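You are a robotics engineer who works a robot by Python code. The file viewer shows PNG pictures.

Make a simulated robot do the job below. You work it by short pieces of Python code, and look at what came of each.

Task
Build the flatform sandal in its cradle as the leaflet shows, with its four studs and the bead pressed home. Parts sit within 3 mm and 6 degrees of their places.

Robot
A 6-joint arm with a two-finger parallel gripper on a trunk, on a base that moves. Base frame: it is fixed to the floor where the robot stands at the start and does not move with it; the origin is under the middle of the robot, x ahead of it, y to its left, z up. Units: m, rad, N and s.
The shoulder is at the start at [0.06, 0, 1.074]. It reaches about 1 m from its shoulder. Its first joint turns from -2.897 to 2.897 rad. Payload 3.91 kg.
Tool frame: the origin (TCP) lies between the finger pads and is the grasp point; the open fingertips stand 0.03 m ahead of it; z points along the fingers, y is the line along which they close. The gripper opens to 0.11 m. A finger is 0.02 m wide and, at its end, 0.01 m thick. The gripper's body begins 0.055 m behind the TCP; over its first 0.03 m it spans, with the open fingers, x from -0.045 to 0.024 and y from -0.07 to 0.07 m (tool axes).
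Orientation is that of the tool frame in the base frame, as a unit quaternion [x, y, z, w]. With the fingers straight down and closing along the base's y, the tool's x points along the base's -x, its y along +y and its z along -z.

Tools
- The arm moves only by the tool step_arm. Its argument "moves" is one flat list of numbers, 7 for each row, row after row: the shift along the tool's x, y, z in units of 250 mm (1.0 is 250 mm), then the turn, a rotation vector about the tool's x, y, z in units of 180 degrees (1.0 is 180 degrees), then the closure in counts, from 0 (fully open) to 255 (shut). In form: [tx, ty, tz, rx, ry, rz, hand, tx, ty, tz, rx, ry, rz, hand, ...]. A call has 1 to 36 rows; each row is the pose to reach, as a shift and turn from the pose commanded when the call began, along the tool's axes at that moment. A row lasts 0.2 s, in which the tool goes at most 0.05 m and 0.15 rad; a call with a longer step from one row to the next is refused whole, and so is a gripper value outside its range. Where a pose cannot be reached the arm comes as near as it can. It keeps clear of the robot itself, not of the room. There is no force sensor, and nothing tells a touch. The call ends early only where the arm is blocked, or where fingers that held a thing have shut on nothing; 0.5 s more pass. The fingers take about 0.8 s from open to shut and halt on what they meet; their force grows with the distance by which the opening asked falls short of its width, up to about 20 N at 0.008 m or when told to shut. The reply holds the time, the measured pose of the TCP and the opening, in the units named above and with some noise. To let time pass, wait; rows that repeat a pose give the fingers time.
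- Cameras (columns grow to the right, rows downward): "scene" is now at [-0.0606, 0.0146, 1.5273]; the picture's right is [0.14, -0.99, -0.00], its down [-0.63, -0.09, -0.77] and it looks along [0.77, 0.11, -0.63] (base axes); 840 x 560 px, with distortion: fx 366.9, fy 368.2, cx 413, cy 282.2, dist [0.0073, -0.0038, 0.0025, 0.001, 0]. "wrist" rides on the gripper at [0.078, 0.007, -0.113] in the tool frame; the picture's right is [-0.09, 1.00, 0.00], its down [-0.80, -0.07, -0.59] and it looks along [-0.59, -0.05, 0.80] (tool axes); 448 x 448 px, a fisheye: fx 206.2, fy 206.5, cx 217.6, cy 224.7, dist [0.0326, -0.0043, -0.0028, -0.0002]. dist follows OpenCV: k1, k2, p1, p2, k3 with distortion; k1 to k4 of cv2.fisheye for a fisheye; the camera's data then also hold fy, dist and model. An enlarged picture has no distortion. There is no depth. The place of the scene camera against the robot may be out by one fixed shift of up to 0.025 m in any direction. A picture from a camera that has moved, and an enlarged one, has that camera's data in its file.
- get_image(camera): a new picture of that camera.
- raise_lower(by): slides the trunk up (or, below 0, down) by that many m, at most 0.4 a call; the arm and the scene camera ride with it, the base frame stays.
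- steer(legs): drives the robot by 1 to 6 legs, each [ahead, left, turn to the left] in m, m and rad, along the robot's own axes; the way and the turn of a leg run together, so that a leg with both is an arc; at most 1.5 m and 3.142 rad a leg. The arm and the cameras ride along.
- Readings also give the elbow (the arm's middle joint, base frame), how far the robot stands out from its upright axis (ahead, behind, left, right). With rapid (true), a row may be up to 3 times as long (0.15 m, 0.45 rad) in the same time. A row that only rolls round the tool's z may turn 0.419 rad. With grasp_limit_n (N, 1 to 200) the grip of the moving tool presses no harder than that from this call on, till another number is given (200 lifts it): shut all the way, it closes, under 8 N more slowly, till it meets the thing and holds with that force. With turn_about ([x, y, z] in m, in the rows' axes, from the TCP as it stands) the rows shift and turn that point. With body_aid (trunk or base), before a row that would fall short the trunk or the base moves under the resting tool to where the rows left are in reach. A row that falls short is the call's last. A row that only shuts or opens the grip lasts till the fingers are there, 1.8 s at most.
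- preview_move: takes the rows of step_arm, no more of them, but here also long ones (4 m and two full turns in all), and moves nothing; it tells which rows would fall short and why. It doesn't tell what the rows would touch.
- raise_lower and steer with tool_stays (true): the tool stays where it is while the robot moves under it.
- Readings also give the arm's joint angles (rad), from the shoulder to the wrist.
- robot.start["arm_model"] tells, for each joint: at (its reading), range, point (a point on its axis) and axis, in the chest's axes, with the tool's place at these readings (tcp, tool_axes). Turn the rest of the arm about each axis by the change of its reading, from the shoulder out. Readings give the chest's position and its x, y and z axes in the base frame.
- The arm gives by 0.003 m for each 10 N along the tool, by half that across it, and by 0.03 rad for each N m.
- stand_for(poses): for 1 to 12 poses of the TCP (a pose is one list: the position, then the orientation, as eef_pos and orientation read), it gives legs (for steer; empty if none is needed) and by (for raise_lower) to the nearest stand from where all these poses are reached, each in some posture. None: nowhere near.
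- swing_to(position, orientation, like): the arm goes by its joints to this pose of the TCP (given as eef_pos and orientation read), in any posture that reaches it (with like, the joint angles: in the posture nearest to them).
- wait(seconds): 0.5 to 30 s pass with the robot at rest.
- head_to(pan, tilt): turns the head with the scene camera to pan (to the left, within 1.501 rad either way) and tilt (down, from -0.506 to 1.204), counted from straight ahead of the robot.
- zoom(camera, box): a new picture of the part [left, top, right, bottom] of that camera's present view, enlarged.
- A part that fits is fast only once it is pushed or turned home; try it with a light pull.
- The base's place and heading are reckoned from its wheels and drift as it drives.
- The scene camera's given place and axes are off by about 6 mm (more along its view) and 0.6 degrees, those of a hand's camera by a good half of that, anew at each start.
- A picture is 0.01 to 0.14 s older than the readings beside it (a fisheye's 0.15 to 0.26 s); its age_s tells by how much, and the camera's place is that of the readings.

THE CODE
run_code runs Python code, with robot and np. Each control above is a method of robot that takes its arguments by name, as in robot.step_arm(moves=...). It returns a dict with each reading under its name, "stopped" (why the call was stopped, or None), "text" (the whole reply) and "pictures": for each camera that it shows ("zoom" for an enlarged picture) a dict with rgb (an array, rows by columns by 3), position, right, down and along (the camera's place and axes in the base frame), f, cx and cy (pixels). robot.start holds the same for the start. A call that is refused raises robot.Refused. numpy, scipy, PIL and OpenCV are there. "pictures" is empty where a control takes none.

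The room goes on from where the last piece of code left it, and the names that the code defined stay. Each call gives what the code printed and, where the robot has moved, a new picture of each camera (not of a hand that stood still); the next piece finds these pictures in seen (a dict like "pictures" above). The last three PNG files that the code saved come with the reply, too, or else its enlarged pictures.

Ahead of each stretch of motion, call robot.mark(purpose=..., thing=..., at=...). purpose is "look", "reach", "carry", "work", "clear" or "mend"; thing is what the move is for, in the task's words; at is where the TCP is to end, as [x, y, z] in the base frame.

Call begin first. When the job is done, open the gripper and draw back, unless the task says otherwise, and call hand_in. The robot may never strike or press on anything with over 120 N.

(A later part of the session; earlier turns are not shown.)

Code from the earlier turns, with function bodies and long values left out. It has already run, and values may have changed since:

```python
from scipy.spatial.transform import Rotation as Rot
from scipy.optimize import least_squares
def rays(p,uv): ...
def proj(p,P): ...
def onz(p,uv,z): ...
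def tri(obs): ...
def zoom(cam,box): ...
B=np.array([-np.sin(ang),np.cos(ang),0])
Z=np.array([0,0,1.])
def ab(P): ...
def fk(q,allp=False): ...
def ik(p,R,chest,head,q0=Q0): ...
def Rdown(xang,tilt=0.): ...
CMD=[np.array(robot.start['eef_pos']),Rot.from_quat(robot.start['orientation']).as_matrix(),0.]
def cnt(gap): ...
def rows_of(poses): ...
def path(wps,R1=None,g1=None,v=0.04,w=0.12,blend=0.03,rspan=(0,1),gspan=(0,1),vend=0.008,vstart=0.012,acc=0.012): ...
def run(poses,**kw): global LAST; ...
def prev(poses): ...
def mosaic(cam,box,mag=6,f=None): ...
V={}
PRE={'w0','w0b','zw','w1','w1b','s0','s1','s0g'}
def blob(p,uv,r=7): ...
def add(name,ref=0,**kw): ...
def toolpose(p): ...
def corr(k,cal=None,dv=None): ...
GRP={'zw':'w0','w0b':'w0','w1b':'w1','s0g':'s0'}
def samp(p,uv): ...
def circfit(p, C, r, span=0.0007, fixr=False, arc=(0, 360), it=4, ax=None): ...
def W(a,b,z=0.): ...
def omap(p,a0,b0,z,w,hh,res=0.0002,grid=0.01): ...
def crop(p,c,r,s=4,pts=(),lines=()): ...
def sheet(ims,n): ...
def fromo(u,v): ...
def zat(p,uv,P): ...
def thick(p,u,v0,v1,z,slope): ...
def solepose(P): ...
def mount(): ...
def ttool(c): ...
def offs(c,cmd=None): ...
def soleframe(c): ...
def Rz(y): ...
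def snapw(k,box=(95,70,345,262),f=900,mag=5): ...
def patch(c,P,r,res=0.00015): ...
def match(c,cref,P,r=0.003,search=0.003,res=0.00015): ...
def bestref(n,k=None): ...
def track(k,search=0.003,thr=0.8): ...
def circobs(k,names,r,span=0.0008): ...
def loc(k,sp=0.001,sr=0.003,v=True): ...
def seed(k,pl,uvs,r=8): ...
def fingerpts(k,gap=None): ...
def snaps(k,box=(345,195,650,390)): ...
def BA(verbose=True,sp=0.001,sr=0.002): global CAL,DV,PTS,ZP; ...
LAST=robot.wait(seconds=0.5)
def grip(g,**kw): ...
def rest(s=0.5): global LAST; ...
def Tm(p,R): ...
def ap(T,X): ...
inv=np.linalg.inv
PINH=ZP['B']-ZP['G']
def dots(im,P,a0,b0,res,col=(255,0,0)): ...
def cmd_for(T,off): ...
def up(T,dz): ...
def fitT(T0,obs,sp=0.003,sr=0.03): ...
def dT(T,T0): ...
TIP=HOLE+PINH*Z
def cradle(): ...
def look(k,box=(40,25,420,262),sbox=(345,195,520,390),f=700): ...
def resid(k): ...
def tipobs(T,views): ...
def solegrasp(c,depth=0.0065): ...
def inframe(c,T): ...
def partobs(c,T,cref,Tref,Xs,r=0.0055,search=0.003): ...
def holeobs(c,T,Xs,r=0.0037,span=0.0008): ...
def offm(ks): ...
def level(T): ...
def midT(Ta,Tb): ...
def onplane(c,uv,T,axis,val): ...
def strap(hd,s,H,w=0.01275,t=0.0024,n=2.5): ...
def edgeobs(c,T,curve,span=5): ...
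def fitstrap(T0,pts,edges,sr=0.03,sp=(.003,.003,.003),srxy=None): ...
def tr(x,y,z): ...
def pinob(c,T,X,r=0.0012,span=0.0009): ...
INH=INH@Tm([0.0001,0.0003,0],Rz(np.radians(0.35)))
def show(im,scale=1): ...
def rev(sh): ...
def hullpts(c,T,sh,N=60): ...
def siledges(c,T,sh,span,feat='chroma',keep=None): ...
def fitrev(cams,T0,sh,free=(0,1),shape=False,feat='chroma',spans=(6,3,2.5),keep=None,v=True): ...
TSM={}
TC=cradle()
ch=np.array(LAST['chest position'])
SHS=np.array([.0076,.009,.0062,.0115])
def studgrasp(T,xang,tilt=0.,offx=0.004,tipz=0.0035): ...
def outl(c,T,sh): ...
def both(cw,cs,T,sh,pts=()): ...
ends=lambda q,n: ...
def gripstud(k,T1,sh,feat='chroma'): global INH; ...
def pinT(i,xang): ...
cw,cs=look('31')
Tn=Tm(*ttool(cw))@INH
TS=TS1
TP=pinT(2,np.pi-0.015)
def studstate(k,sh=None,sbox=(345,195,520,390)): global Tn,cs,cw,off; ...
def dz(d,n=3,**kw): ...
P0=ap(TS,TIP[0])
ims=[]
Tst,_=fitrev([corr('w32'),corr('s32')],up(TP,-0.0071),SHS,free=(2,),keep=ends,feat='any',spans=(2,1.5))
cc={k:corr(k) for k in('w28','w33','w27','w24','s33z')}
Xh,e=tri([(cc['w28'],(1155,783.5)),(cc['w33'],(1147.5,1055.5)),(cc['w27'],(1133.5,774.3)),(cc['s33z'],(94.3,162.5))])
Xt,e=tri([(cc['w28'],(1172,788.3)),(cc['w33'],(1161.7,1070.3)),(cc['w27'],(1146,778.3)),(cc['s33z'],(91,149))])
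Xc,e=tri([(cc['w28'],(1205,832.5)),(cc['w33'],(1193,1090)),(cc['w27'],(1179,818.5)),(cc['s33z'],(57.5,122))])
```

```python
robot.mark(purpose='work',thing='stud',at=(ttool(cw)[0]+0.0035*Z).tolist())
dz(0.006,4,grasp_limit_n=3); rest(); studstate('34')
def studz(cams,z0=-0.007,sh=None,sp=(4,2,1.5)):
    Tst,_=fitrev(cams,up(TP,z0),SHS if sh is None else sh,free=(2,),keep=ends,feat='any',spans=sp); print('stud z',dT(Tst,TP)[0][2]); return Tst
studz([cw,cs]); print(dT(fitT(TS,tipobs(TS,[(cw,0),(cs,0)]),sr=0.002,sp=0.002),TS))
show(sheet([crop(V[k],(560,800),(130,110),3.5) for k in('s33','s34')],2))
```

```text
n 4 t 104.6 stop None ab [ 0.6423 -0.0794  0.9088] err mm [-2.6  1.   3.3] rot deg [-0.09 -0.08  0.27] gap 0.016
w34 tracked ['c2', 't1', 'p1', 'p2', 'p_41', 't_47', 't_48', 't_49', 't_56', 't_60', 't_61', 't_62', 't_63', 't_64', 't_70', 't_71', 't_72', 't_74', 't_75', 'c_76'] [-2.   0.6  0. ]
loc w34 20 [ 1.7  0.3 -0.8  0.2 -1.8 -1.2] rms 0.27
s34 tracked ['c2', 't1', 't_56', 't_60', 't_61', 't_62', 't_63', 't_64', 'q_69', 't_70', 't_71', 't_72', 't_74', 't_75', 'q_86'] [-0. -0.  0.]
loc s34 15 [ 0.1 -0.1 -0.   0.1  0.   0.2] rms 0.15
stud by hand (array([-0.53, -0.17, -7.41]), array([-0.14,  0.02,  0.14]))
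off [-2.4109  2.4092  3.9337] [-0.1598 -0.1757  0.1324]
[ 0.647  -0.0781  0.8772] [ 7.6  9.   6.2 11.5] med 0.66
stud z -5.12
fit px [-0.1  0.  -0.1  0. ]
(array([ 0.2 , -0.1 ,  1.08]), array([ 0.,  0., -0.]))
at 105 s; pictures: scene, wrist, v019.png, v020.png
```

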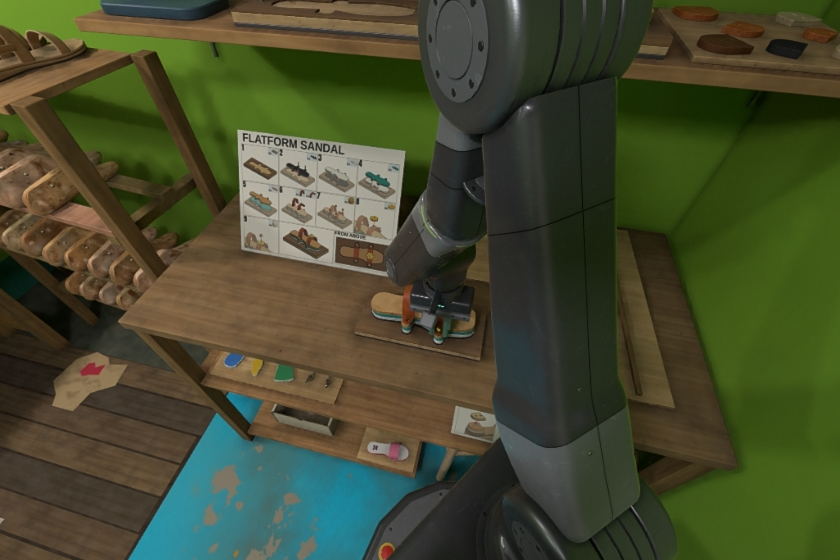

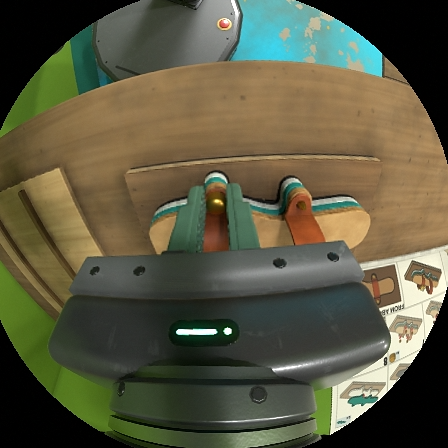

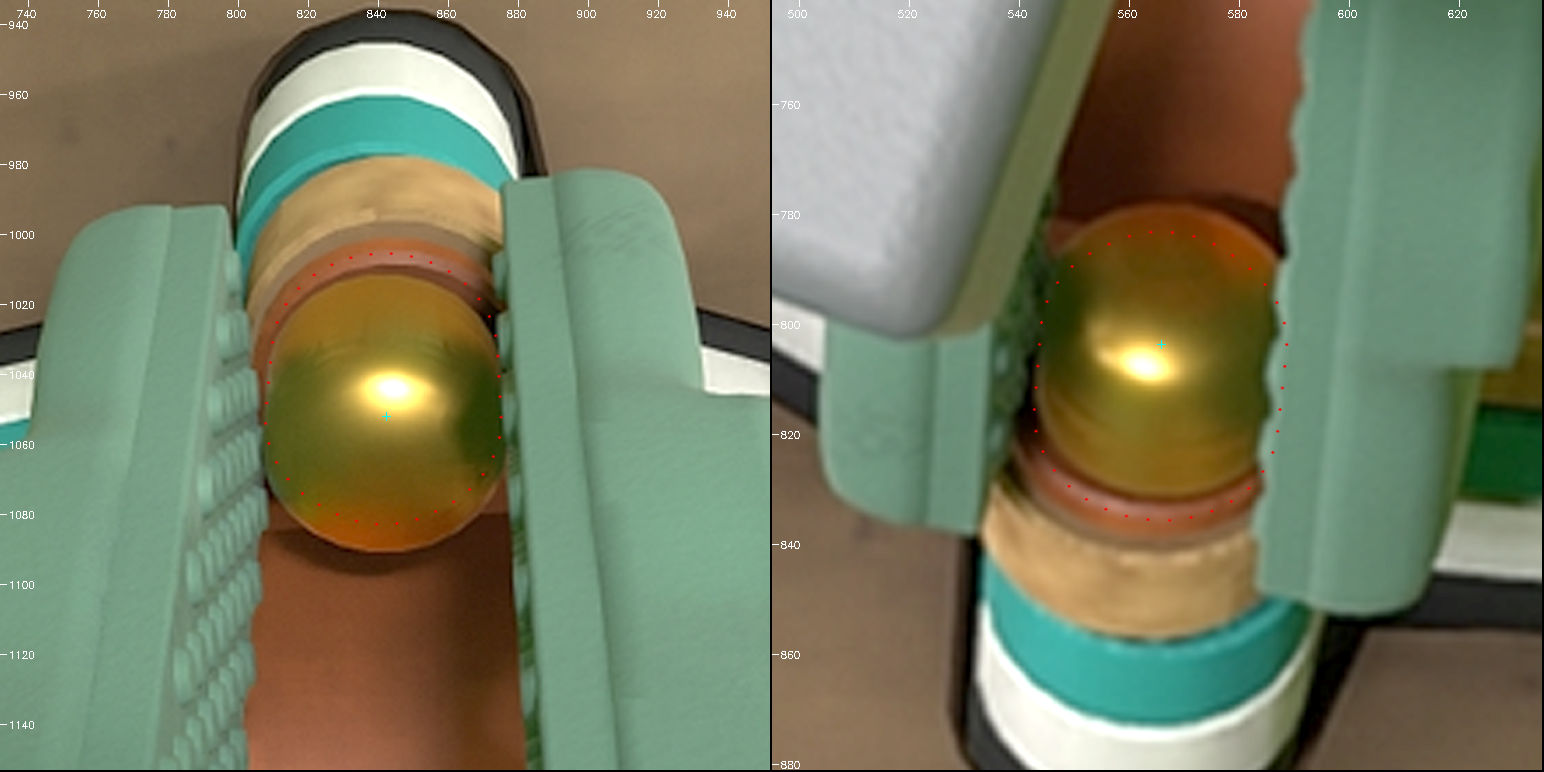

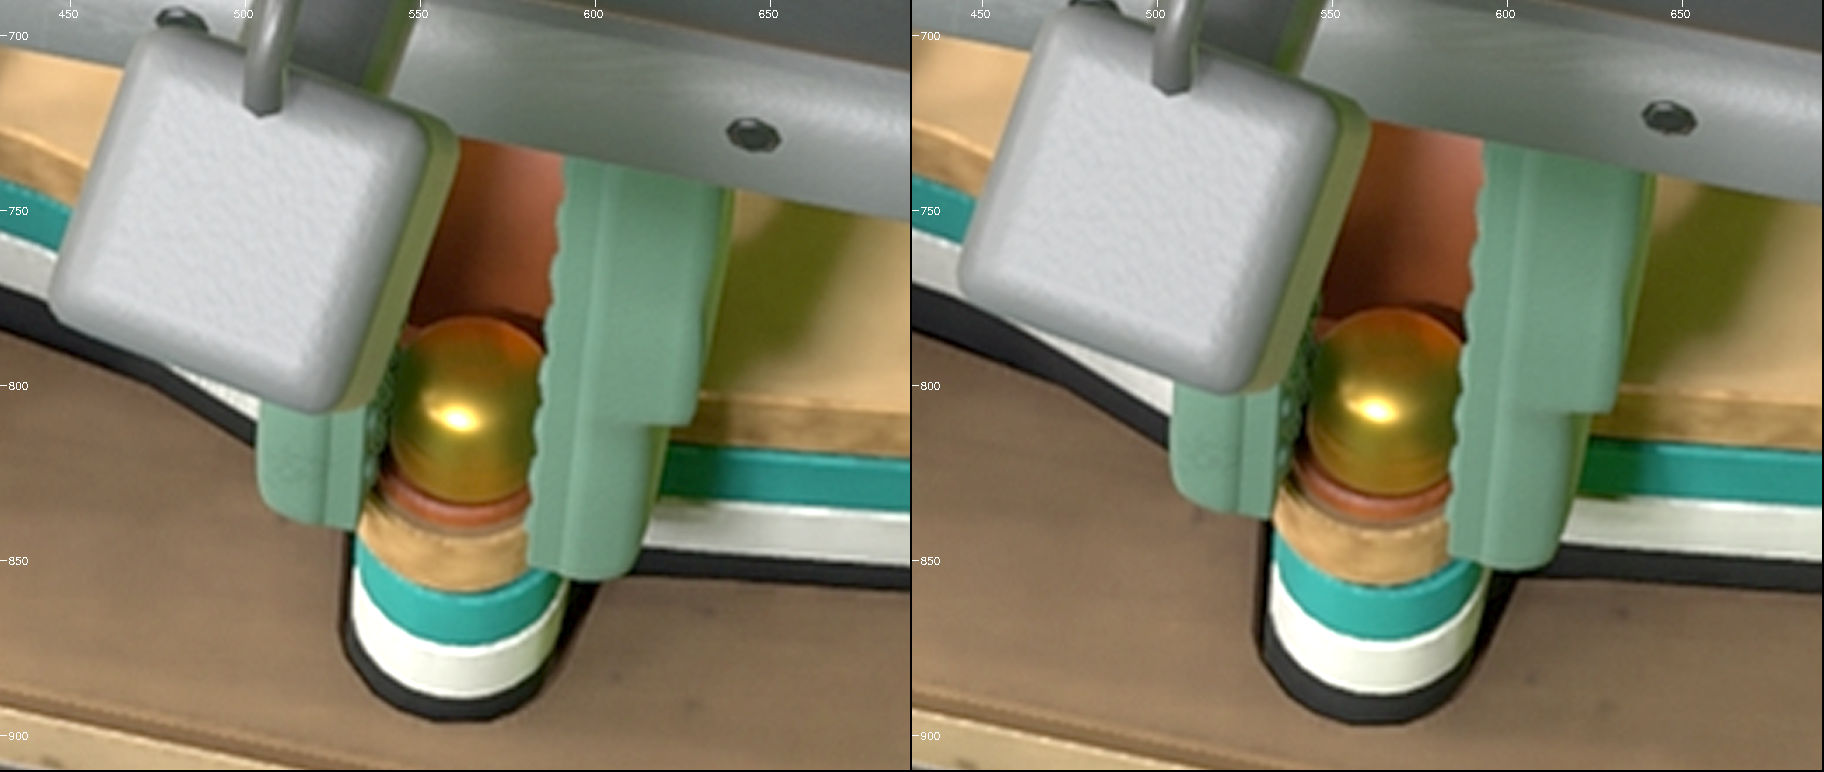

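```python
robot.mark(purpose='work',thing='stud',at=(ttool(cw)[0]+0.0074*Z).tolist())
p0,R0_=CMD[0].copy(),CMD[1].copy(); go=cnt(0.021)
run([(p0-0.001*Z,R0_,255.),(p0-0.0022*Z,R0_,255.),(p0-0.0022*Z,R0_,go),(p0+0.004*Z,R0_,go),(p0+0.010*Z,R0_,go)])
run([(p0+0.010*Z,R0_,255.)]+[(p0+z_*Z,R0_,255.) for z_ in(0.008,0.006,0.004,0.002,0.0004)],grasp_limit_n=200); rest()
cw,cs=look('35'); Tt=Tm(*ttool(cw)); print('tip rel pin',ab(ap(Tt,[0,0,0.03])-TP[:3,3])*1000); off=offs(cw); print('off',ab(off[0])*1000,np.degrees(ab(off[1])))
print(dT(fitT(TS,tipobs(TS,[(cw,0),(cs,0)]),sr=0.002,sp=0.002),TS))
show(both(cw,cs,up(TP,-0.007),SHS))
```

```text
n 5 t 107.0 stop None ab [ 0.6425 -0.0784  0.9191] err mm [-2.3  2.1  3.6] rot deg [0.19 0.22 0.05] gap 0.0207
n 6 t 108.6 stop None ab [ 0.6434 -0.0793  0.9183] err mm [-1.4  1.1 12.4] rot deg [ 0.31 -0.34  0.16] gap 0.0
w35 tracked ['c2', 't1', 'p1', 'p2', 'p_41', 't_47', 't_48', 't_49', 't_56', 't_60', 't_61', 't_62', 't_63', 't_64', 't_70', 't_71', 't_72', 't_74', 't_75'] [-0.4 -0.3  0. ]
loc w35 19 [ 0.2  0.7 -0.6 -0.5 -0.5 -0.4] rms 0.19
s35 tracked ['c2', 't1', 't_56', 't_60', 't_61', 't_62', 't_63', 't_64', 'q_69', 't_70', 't_71', 't_72', 't_74', 't_75', 'c_76', 'q_86'] [0.  0.1 0. ]
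loc s35 16 [-0.  -0.2 -0.1  0.2 -0.  -0.2] rms 0.26
tip rel pin [-4.6171 -0.0431  5.8441]
off [-2.5126  2.3769 12.269 ] [ 0.106  -0.4663  0.1221]
fit px [-0. -0. -0.  0.]
(array([ 0.23, -0.31,  0.12]), array([0., 0., 0.]))
at 109 s; pictures: scene, wrist, v021.png
```

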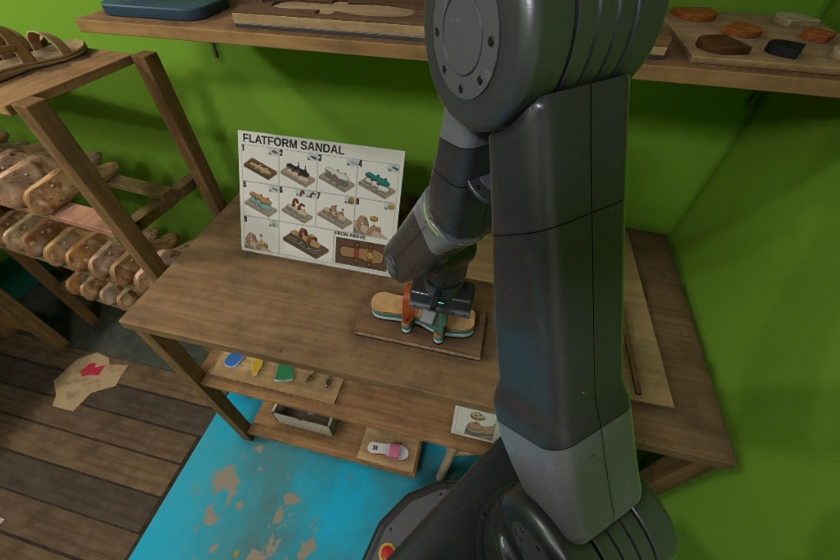

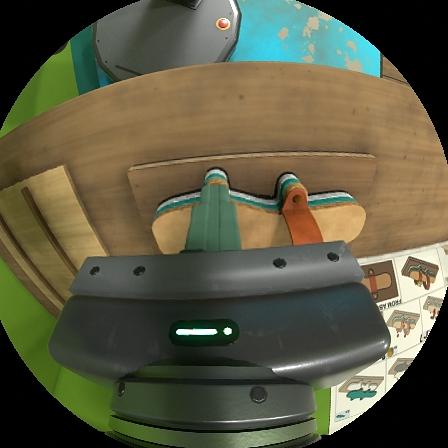

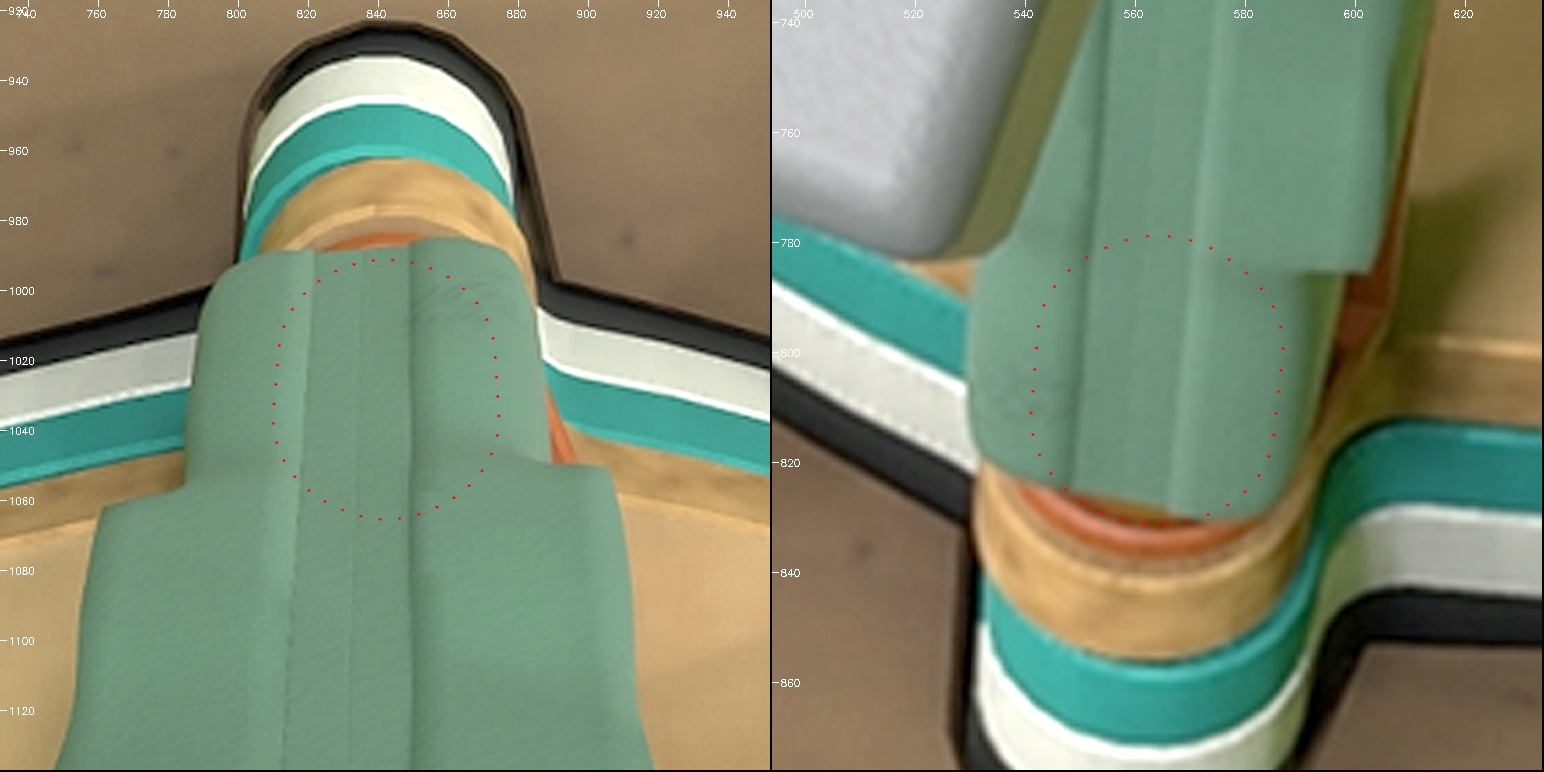

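```python
sc0=dict(robot.start['pictures']['scene'],cam='scene'); V['sc0']=sc0; PRE.add('sc0'); GRP['sc0']='s0'
V['sc1']=dict(seen['scene'],cam='scene'); GRP['sc1']='s35'
for a_,b_ in[((298,186),(405,151)),((317,289),(393,275)),((130,206),(238,130))]:
    X,e=tri([(corr('sc0'),a_),(corr('sc1'),b_)]); print(ab(X),e)
for k,uvs in [('5',[(168,330),(145,262),(207,412),(235,432),(300,10),(480,240)])]:
    p,R=ttool(corr('w'+k)); wc=p-0.205*R[:,2]; q,_=ik(p,R,ch,-0.181); yaw=-q[0]-0.181; Tw=Tm(wc,Rz(yaw)); print(np.round(q,2))
    o,d=rays(inframe(corr('s'+k),Tw),uvs[0]); d=d[0]; t=-(o[[0,2]]@d[[0,2]])/(d[[0,2]]@d[[0,2]]); yc=(o+d*t)[1]; print(o+d*t)
    print(onplane(corr('s'+k),uvs,Tw,1,yc))
for n,ti in(('LF',6),('LF',20),('LN',0),('LN',15)):
    G=studgrasp(TSM[n],np.pi,np.radians(ti)); q,e=ik(G[:3,3],G[:3,:3],ch,-0.181); wc=ap(G,[0,0,-0.205]); Tw=Tm(wc,Rz(-q[0]-0.181)); print(n,ti,np.round(q,2),ab(wc),ab(ap(Tw,[0,yc,0])))
show(zoom('scene',[360,130,560,300])['rgb'])
```

```text
[0.9617 0.0679 1.0848] [0.0007, 0.0007]
[0.829  0.0714 0.8145] [0.0001, 0.0001]
[0.9651 0.485  1.0856] [0.0005, 0.0005]
[-1.32  0.8   0.    1.72  0.    0.62  2.29]
[0.0016 0.0981 0.0016]
[[ 0.0016  0.0981  0.0016]
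 [ 0.0144  0.0981  0.0164]
 [-0.0231  0.0981 -0.0082]
 [-0.0428  0.0981  0.0024]
 [-0.0957  0.0981  0.1697]
 [-0.1678  0.0981  0.1677]]
LF 6 [-1.05  1.45  0.    0.31 -0.05  1.29  0.45] [ 1.0403 -0.0025  1.0656] [0.9983 0.0862 1.0656]
LF 20 [-1.09  1.3   0.    0.7  -0.21  0.84  0.59] [ 0.9844 -0.0025  1.0527] [0.9397 0.0848 1.0527]
LN 0 [-1.05  1.35  0.    0.5   0.    1.29  0.44] [ 1.0176 -0.0138  1.0669] [0.9757 0.0749 1.0669]
LN 15 [-1.09  1.22  0.    0.85 -0.16  0.84  0.57] [ 0.9568 -0.0138  1.0589] [0.9117 0.0733 1.0589]
at 109 s; pictures: v022.png
```

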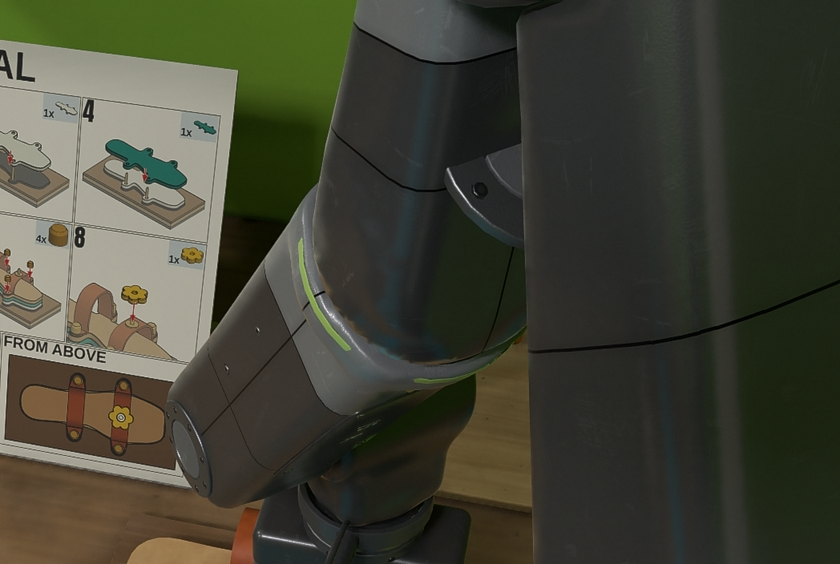

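```python
print('stand foot',ab(onz(corr('s2'),[(388,204),(281,492)],ZP['t'])))
e0,e1,e2=W(.829,.070,.82),W(.962,.068,1.085),W(1.0,.07,.82)
LEAF=np.array([e0+(e1-e0)*u+(e2-e0)*v_+B*b_ for u in np.linspace(0,1,30) for v_ in np.linspace(0,1-u,8) for b_ in(0,0.02,0.05)])
def clear(poses,off):
    q=np.array(LAST['joint angles']); out=[]
    for p,R,g in poses:
        T=Tm(p+off[0],R); q,e=ik(T[:3,3],R,ch,-0.181,q); _,_,J=fk(q,True); J=ch+J@Rz(-0.181).T; wc=J[5]; ax4=None
        q2=q.copy(); q2[5]+=1e-3; ax5=Rz(-0.181)@Rot.from_matrix(fk(q2)[1]@fk(q)[1].T).as_rotvec()*1e3; fa=wc+0.065*ax5
        S=[(fa,0.047),(wc,0.055)]+[(fa+(J[4]-fa)*u,0.05) for u in np.linspace(0.2,1,6)]+[(ap(T,[0.085,0.007,-0.122]),0.027)]+[(ap(T,[x_,y_,z_]),0.005) for x_ in(-.045,.024) for y_ in(-.07,.07) for z_ in(-.055,-.09,-.12)]
        d=[np.linalg.norm(LEAF-c_,axis=1).min()-r_ for c_,r_ in S]; out.append((round(min(d),3),int(np.argmin(d)),round(e,4),round(q[3],2),round(q[5],2)))
    print('least room',min(out),'max ik err',max(o[2] for o in out),'min elbow',min(o[3] for o in out),'min j5',min(o[4] for o in out))
TI=np.radians(-12)
G=studgrasp(TSM['LF'],np.pi/2,TI,-0.0025,0.0043); o_=offm(['w29','w30','w8']); p1,R1=cmd_for(G,o_); zt=0.972
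ps=path([np.r_[CMD[0][:2],zt],W(0.76,-0.075,zt),W(0.99,-0.07,0.915),p1+0.03*Z,p1],R1,cnt(0.03),rspan=(0.12,0.85),gspan=(0.35,0.7),vend=0.004,vstart=0.008,blend=0.02,w=0.14); prev(ps); clear(ps,o_); print(len(ps))
```

```text
stand foot [[1.0074 0.0691 0.8195]
 [0.8174 0.0704 0.8195]]
every row is in reach
least room (np.float64(0.038), 2, np.float64(0.0), np.float64(0.17), np.float64(1.41)) max ik err 0.0 min elbow 0.17 min j5 0.62
18
at 109 s; pictures: scene, wrist
```

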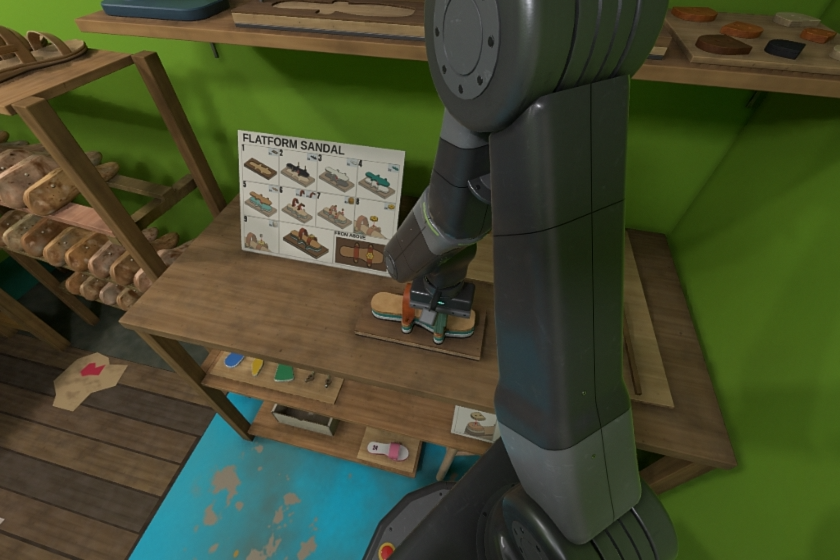

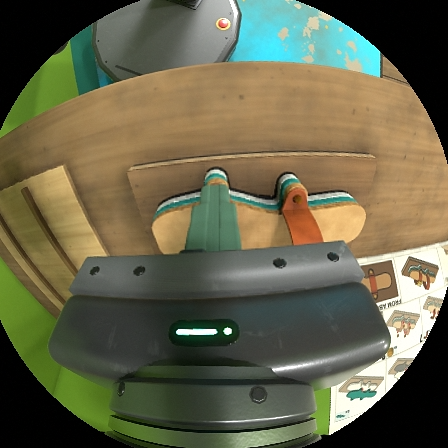

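```python
G=studgrasp(TSM['LF'],np.radians(80),TI,-0.0025,0.0043); p1,R1=cmd_for(G,o_)
ps=path([np.r_[CMD[0][:2],zt],W(0.76,-0.075,zt),W(0.99,-0.06,0.915),p1+0.03*Z,p1],R1,cnt(0.03),rspan=(0.12,0.85),gspan=(0.35,0.7),vend=0.004,vstart=0.008,blend=0.02,w=0.14); clear(ps,o_)
robot.mark(purpose='reach',thing='stud',at=G[:3,3].tolist())
run(ps); rest()
cw,cs=look('36',sbox=(345,195,560,390)); print(dT(Tm(*ttool(cw)),G)); off=offs(cw); print(ab(off[0])*1000,np.degrees(ab(off[1])))
T1,_=fitrev([cw],TSM['LF'],SHS); print('in tool',ap(inv(Tm(*ttool(cw))),T1[:3,3]),ap(inv(G),TSM['LF'][:3,3]))
show(both(cw,cs,T1,SHS))
TS1=fitT(TS,tipobs(TS,[(cs,0),(cs,3),(corr('w35'),0)]),sr=0.002,sp=0.001); print(dT(TS1,TS))
Ta,_=fitrev([cs],up(TP,-0.007),SHS,free=(1,2),feat='any',spans=(3,2,1.5)); print(dT(Ta,TP))
show(sheet([crop(V[k],(565,815),(60,70),6) for k in('s33','s36')],2))
```

```text
least room (np.float64(0.034), 2, np.float64(0.0), np.float64(0.25), np.float64(1.33)) max ik err 0.0 min elbow 0.25 min j5 0.62
n 19 t 113.9 stop None ab [ 1.0667 -0.0118  0.8605] err mm [-0.9  1.6  3.6] rot deg [ 0.11 -0.16  0.33] gap 0.0312
w36 tracked ['q_67', 'q_78', 'q_79', 'q_84'] [-1.1 -0.8  0. ]
loc w36 4 [ 0.1  0.3 -0.9  1.3 -0.8  0.1] rms 0.10
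s36 tracked ['c2', 't1', 'p_39', 'p_42', 'p_43', 't_56', 't_59', 't_60', 't_61', 't_62', 't_63', 't_64', 'q_66', 'q_67', 'q_68', 't_70', 't_71', 't_72', 't_74', 't_75', 'c_76', 'q_78', 'q_79', 'p_80', 'q_83', 'q_84', 'q_88'] [-0.  0.  0.]
loc s36 27 [ 0.1 -0.2 -0.1  0.3 -0.  -0. ] rms 0.20
(array([-0.99,  1.76, -1.45]), array([-0.03, -0.08,  0.38]))
[-1.3229  4.0818  3.6783] [-0.0225 -0.2262  0.2174]
[ 1.0694 -0.0024  0.8284] [ 7.6  9.   6.2 11.5] med 0.50
in tool [0.0005 0.0018 0.033 ] [0.0016 0.     0.0347]
fit px [-0.4  0.   0.7  0.5  0.2  0.3]
(array([ 0.68,  0.01, -0.21]), array([-0.04, -0.04,  0.16]))
[ 0.647  -0.0787  0.8761] [ 7.6  9.   6.2 11.5] med 0.47
(array([-0.01, -0.65, -6.21]), array([0., 0., 0.]))
at 114 s; pictures: scene, wrist, v023.png, v024.png
```

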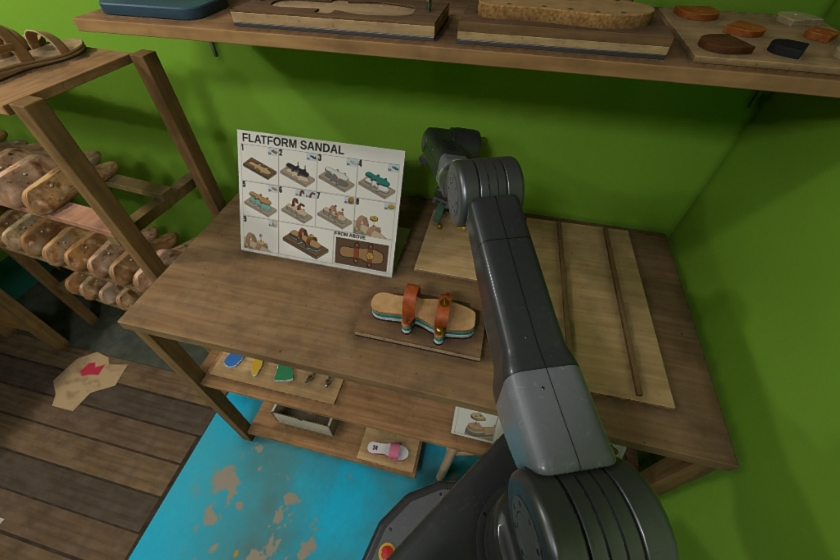

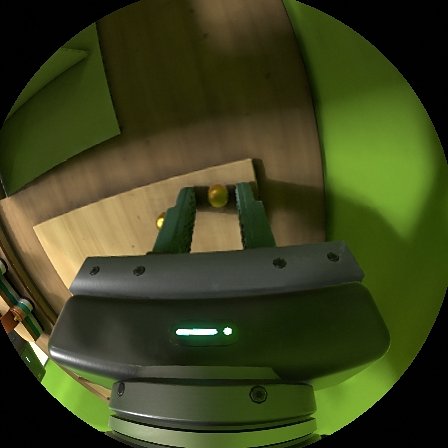

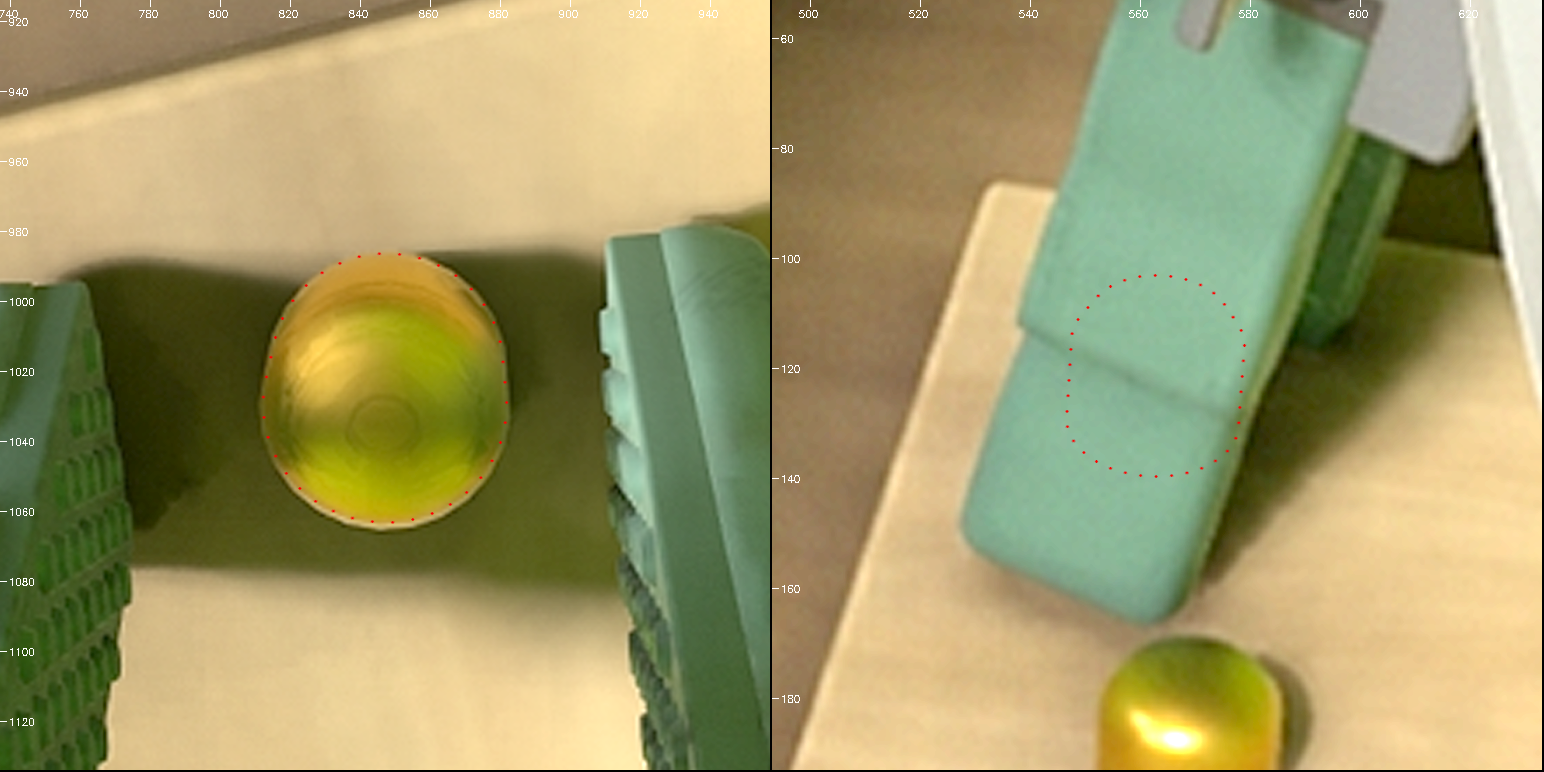

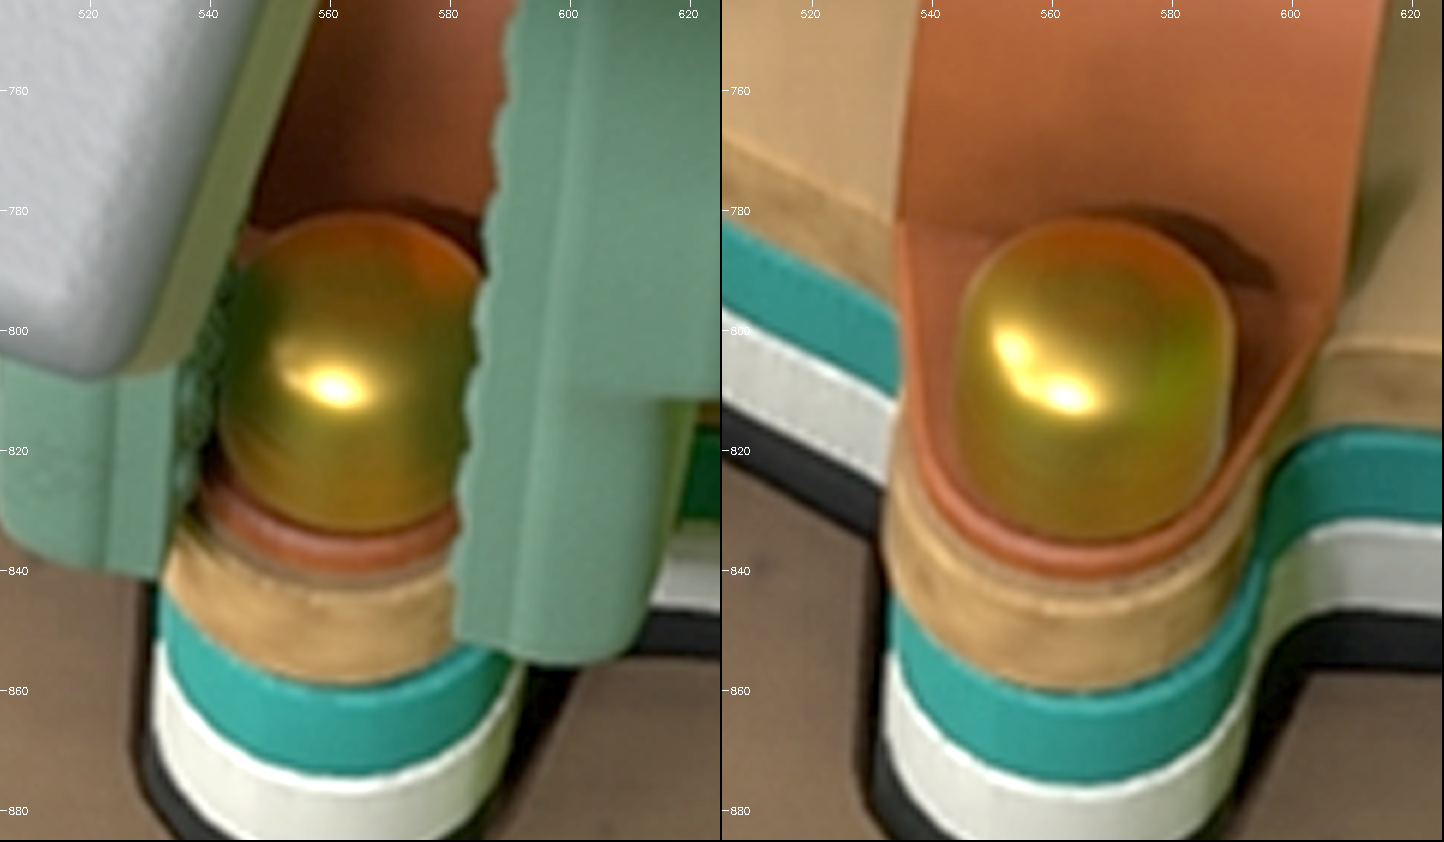

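```python
def centre(T1,want,g=0.024):
    Tt=Tm(*ttool(cw)); d=Tt[:3,:3]@(ap(inv(Tt),T1[:3,3])-want); print('shift',ab(d)*1000); return [(CMD[0]+d,CMD[1],cnt(g)),(CMD[0]+d,CMD[1],255.)] if np.linalg.norm(d)>0.001 else [(CMD[0],CMD[1],255.)]
def gripstud(k,T1,sh,rows,feat='chroma'):
    global INH
    run(rows,grasp_limit_n=200); rest(); cw,_=look(k,sbox=None); Tt=Tm(*ttool(cw)); x=ap(inv(Tt),T1[:3,3]); x[1]=-0.0001; T0=T1.copy(); T0[:2,3]=ap(Tt,x)[:2]
    T2,_=fitrev([cw],T0,sh,keep=ends,feat=feat,spans=(3,2,2)); yaw=np.arctan2(Tt[1,0],Tt[0,0]); T2[:3,:3]=Rz(yaw); INH=inv(Tt)@T2; print('in tool',INH[:3,3],'gap',LAST['finger_gap'])
    show(crop(cw,proj(cw,T2[:3,3]+.004*Z)[0],80,3,lines=[outl(cw,T2,sh)])); return cw,T2
c35,c36,s36=corr('w35'),cw,cs
TS=level(fitT(TS,tipobs(TS1,[(s36,0),(s36,3)]),sr=0.002,sp=0.001)); 
cw,T2=gripstud('37',T1,SHS,centre(T1,ap(inv(G),TSM['LF'][:3,3])))
def fitplanar(T0,obs,zfix=None):
    T0=level(T0); T0[2,3]=ZS
    def un(x): return T0@Tm([x[0],x[1],0],Rz(x[2]))
    s=least_squares(lambda x:np.r_[np.concatenate([(proj(c,ap(un(x),X))[0]-uv)/0.5 for c,X,uv in obs]),x[:2]/0.001,x[2]/0.008],np.zeros(3),x_scale=1e-3,loss='soft_l1',f_scale=2); print('fit px',np.round(.5*s.fun[:-3],1)); return un(s.x)
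ZS=TP[2,3]-PINH
def studob(c,T,i):
    X=TIP[i]-0.007*Z; Ta,_=fitrev([c],T@tr(*X),SHS+[.0001,0,.0001,0],feat='any',spans=(3,2,1.5),v=False); return [(c,X,proj(c,Ta[:3,3])[0])]
TS=fitplanar(TS,tipobs(TS,[(s36,0),(s36,3)])+studob(s36,TS,2)); print(dT(TS,TC))
TP=pinT(1,np.pi-0.015); o_=offm(['w24','w28','w31','w34']); p1,R1=cmd_for(up(TP,0.005)@inv(INH),o_)
ps=path([CMD[0]+0.03*Z,W(0.99,-0.06,0.915),W(0.87,-0.06,0.945),p1+W(0.004,0,0.03),p1],R1,rspan=(0.12,0.85),vstart=0.008,vend=0.004,acc=0.01,blend=0.02,w=0.14); prev(ps); clear(ps,o_)
```

```text
fit px [-0.6 -0.3  0.6  0.4]
shift [ 1.5833 -1.6446  1.4562]
n 2 t 115.1 stop None ab [ 1.0684 -0.0118  0.8622] err mm [-0.8  3.2  3.8] rot deg [ 0.02 -0.09  0.34] gap 0.0145
w37 tracked ['q_67', 'q_68', 'q_78', 'q_79', 'q_84'] [-1.1 -0.3  0. ]
loc w37 5 [ 0.1  0.1 -0.9  0.7 -1.4  1.1] rms 0.11
[ 1.0697 -0.0026  0.8284] [ 7.6  9.   6.2 11.5] med 0.47
in tool [0.0012 0.     0.035 ] gap 0.0145
fit px [-0.   0.3  0.2  0.1 -0.2 -0.4]
(array([-0.11,  0.11,  0.04]), array([0.  , 0.  , 0.35]))
every row is in reach
least room (np.float64(0.036), 2, np.float64(0.0), np.float64(0.26), np.float64(1.35)) max ik err 0.0 min elbow 0.26 min j5 1.08
at 116 s; pictures: scene, wrist, v025.png
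```

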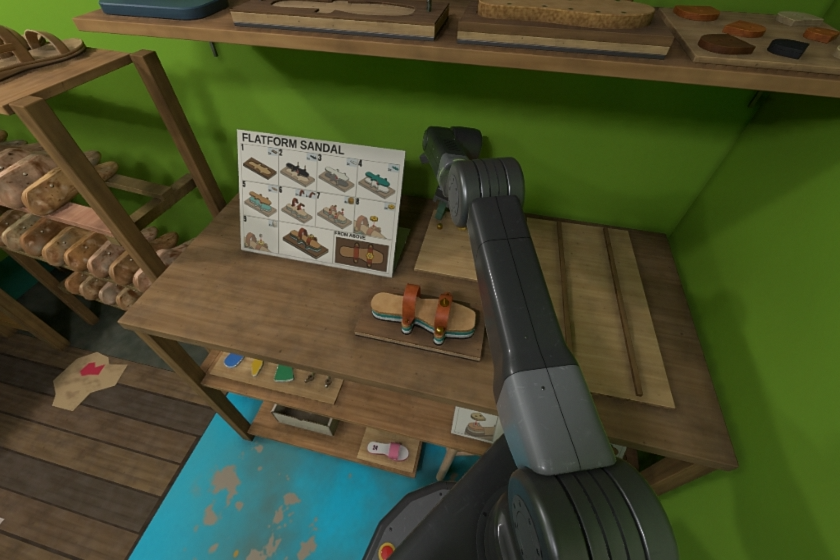

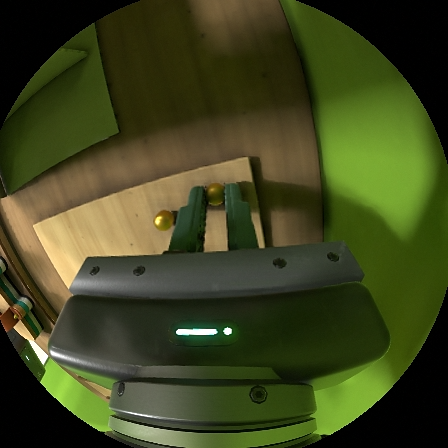

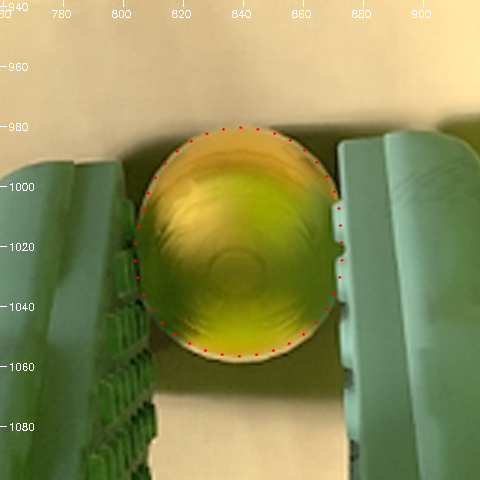

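```python
INH=tr(-0.00015,0,0)@INH
robot.mark(purpose='carry',thing='stud',at=(up(TP,-0.007)@inv(INH))[:3,3].tolist())
run(ps); rest(); studstate('38')
show(crop(cw,(720,800),(330,330),1.6,ap(TS,TIP)))
```

```text
n 18 t 119.5 stop None ab [ 0.7523 -0.0072  0.9203] err mm [-1.   2.8  3.3] rot deg [ 0.12 -0.06 -0.12] gap 0.0145
w38 tracked ['c1', 'c2', 't1', 't_47', 't_48', 't_49', 'c_52', 'c_53', 'c_54', 't_56', 't_60', 't_62', 't_63', 't_65', 't_70', 't_71', 't_72', 't_75'] [-1.2  1.4  0. ]
loc w38 18 [ 1.4 -0.4 -0.2 -1.4 -0.6 -0.2] rms 0.23
s38 tracked ['c2', 't1', 't_56', 't_60', 't_61', 't_62', 't_63', 't_64', 'q_66', 't_70', 't_71', 't_72', 't_74', 't_75', 'c_76'] [0.1 0.1 0. ]
loc s38 15 [ 0.  -0.2  0.1  0.3  0.3 -0.5] rms 0.25
stud by hand (array([0.8 , 0.19, 4.24]), array([ 0.11,  0.11, -0.18]))
off [-1.2328  2.6172  3.5269] [ 0.1214 -0.071  -0.1348]
at 120 s; pictures: scene, wrist, v026.png, v027.png
```

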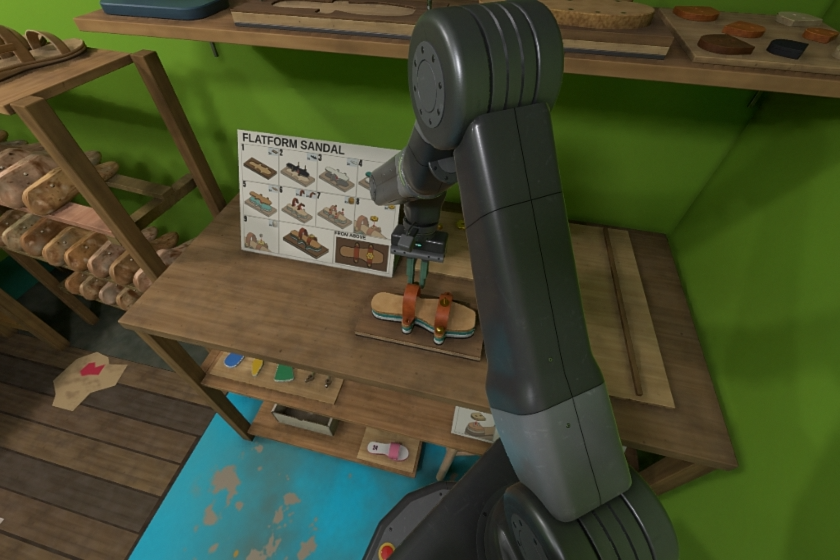

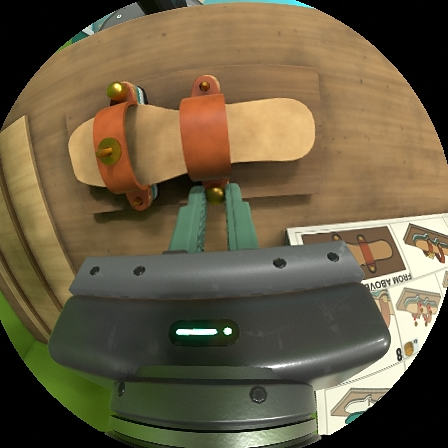

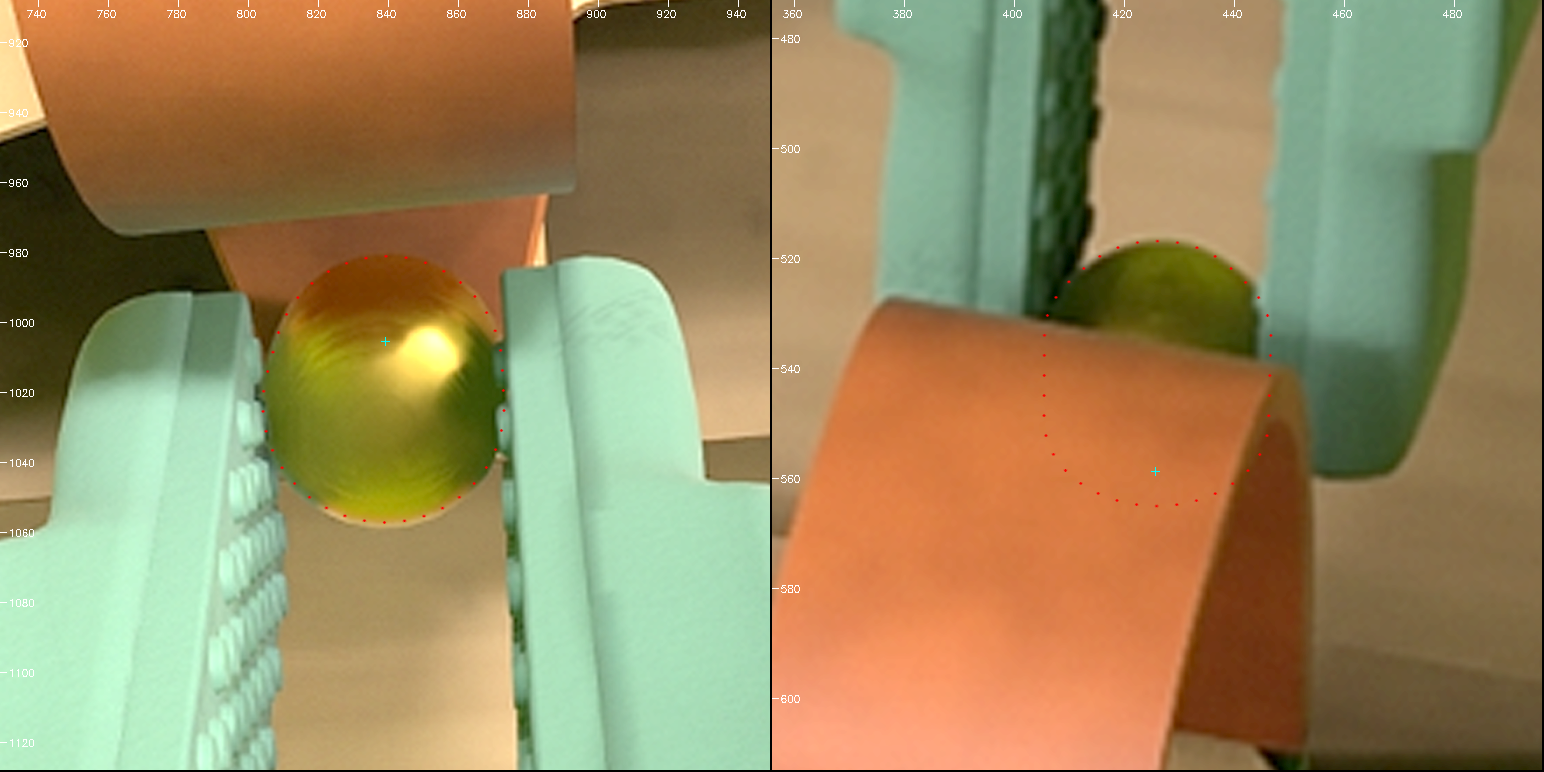

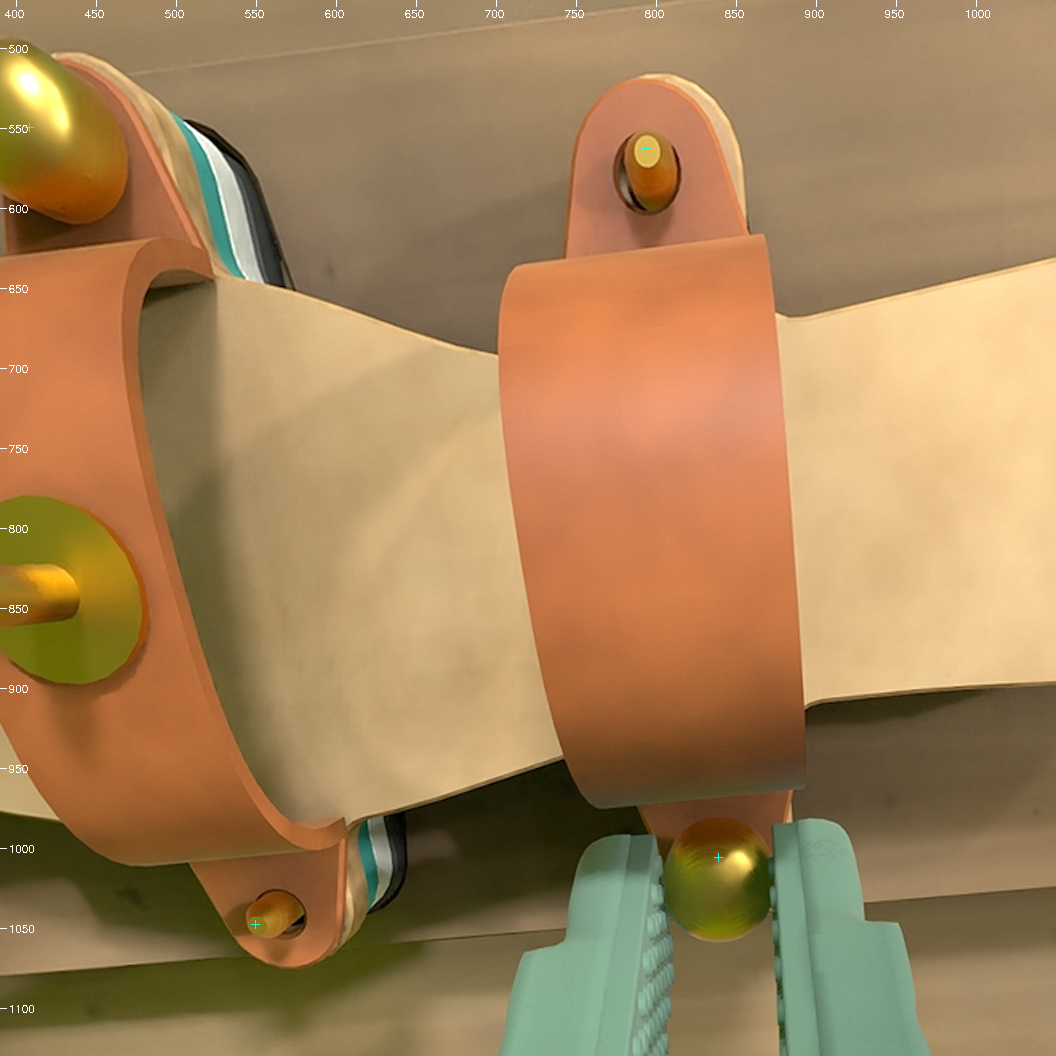

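```python
TS=fitplanar(TS,tipobs(TS,[(cw,0),(cw,3)])); TP=pinT(1,np.pi-0.015); print(dT(Tn,TP))
def push(home=-0.007,over=0.0042,thing='stud'):
    o_=(np.r_[off[0][:2],0.0042],off[1]); p1,R1=cmd_for(up(TP,home-over)@inv(INH),o_)
    robot.mark(purpose='work',thing=thing,at=(up(TP,home)@inv(INH))[:3,3].tolist())
    run(path([np.r_[p1[:2],CMD[0][2]-0.0005],p1],R1,v=0.003,vstart=0.0012,vend=0.001,acc=0.0007,blend=0.0005,rspan=(0,0.12))); rest()
push(); studstate('39'); studz([cw]); print(dT(fitplanar(TS,tipobs(TS,[(cw,0),(cw,3)])),TS))
```

```text
fit px [ 0.1 -0.1 -0.1  0.2]
(array([ 0.55, -0.02,  4.24]), array([ 0.11,  0.11, -0.18]))
n 8 t 121.7 stop None ab [ 0.7521 -0.0092  0.909 ] err mm [-0.7  0.7  8.1] rot deg [0.   0.06 0.19] gap 0.0145
w39 tracked ['c1', 'c2', 't1', 't_47', 't_48', 't_49', 'c_52', 'c_53', 'c_54', 't_56', 't_60', 't_62', 't_65', 't_70', 't_71', 't_72', 't_75'] [-0.2 -0.8  0. ]
loc w39 17 [-0.2  0.8 -0.1  0.1 -0.3 -0.6] rms 0.21
s39 tracked ['c2', 't1', 't_56', 't_60', 't_61', 't_62', 't_63', 't_64', 'q_66', 't_70', 't_71', 't_72', 't_74', 't_75', 'c_76'] [0.  0.1 0. ]
loc s39 15 [ 0.1 -0.2  0.3  0.3  0.5 -0.6] rms 0.43
stud by hand (array([-0.36,  0.19, -7.37]), array([0.03, 0.17, 0.32]))
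off [-1.4888  2.8354  8.0079] [0.1524 0.0973 0.1817]
[ 0.7432 -0.0071  0.875 ] [ 7.6  9.   6.2 11.5] med 1.01
stud z -7.31
fit px [ 0.2 -0.2 -0.2  0.4]
(array([-0.12,  0.04,  0.  ]), array([0.  , 0.  , 0.09]))
at 122 s; pictures: scene, wrist, v028.png
```

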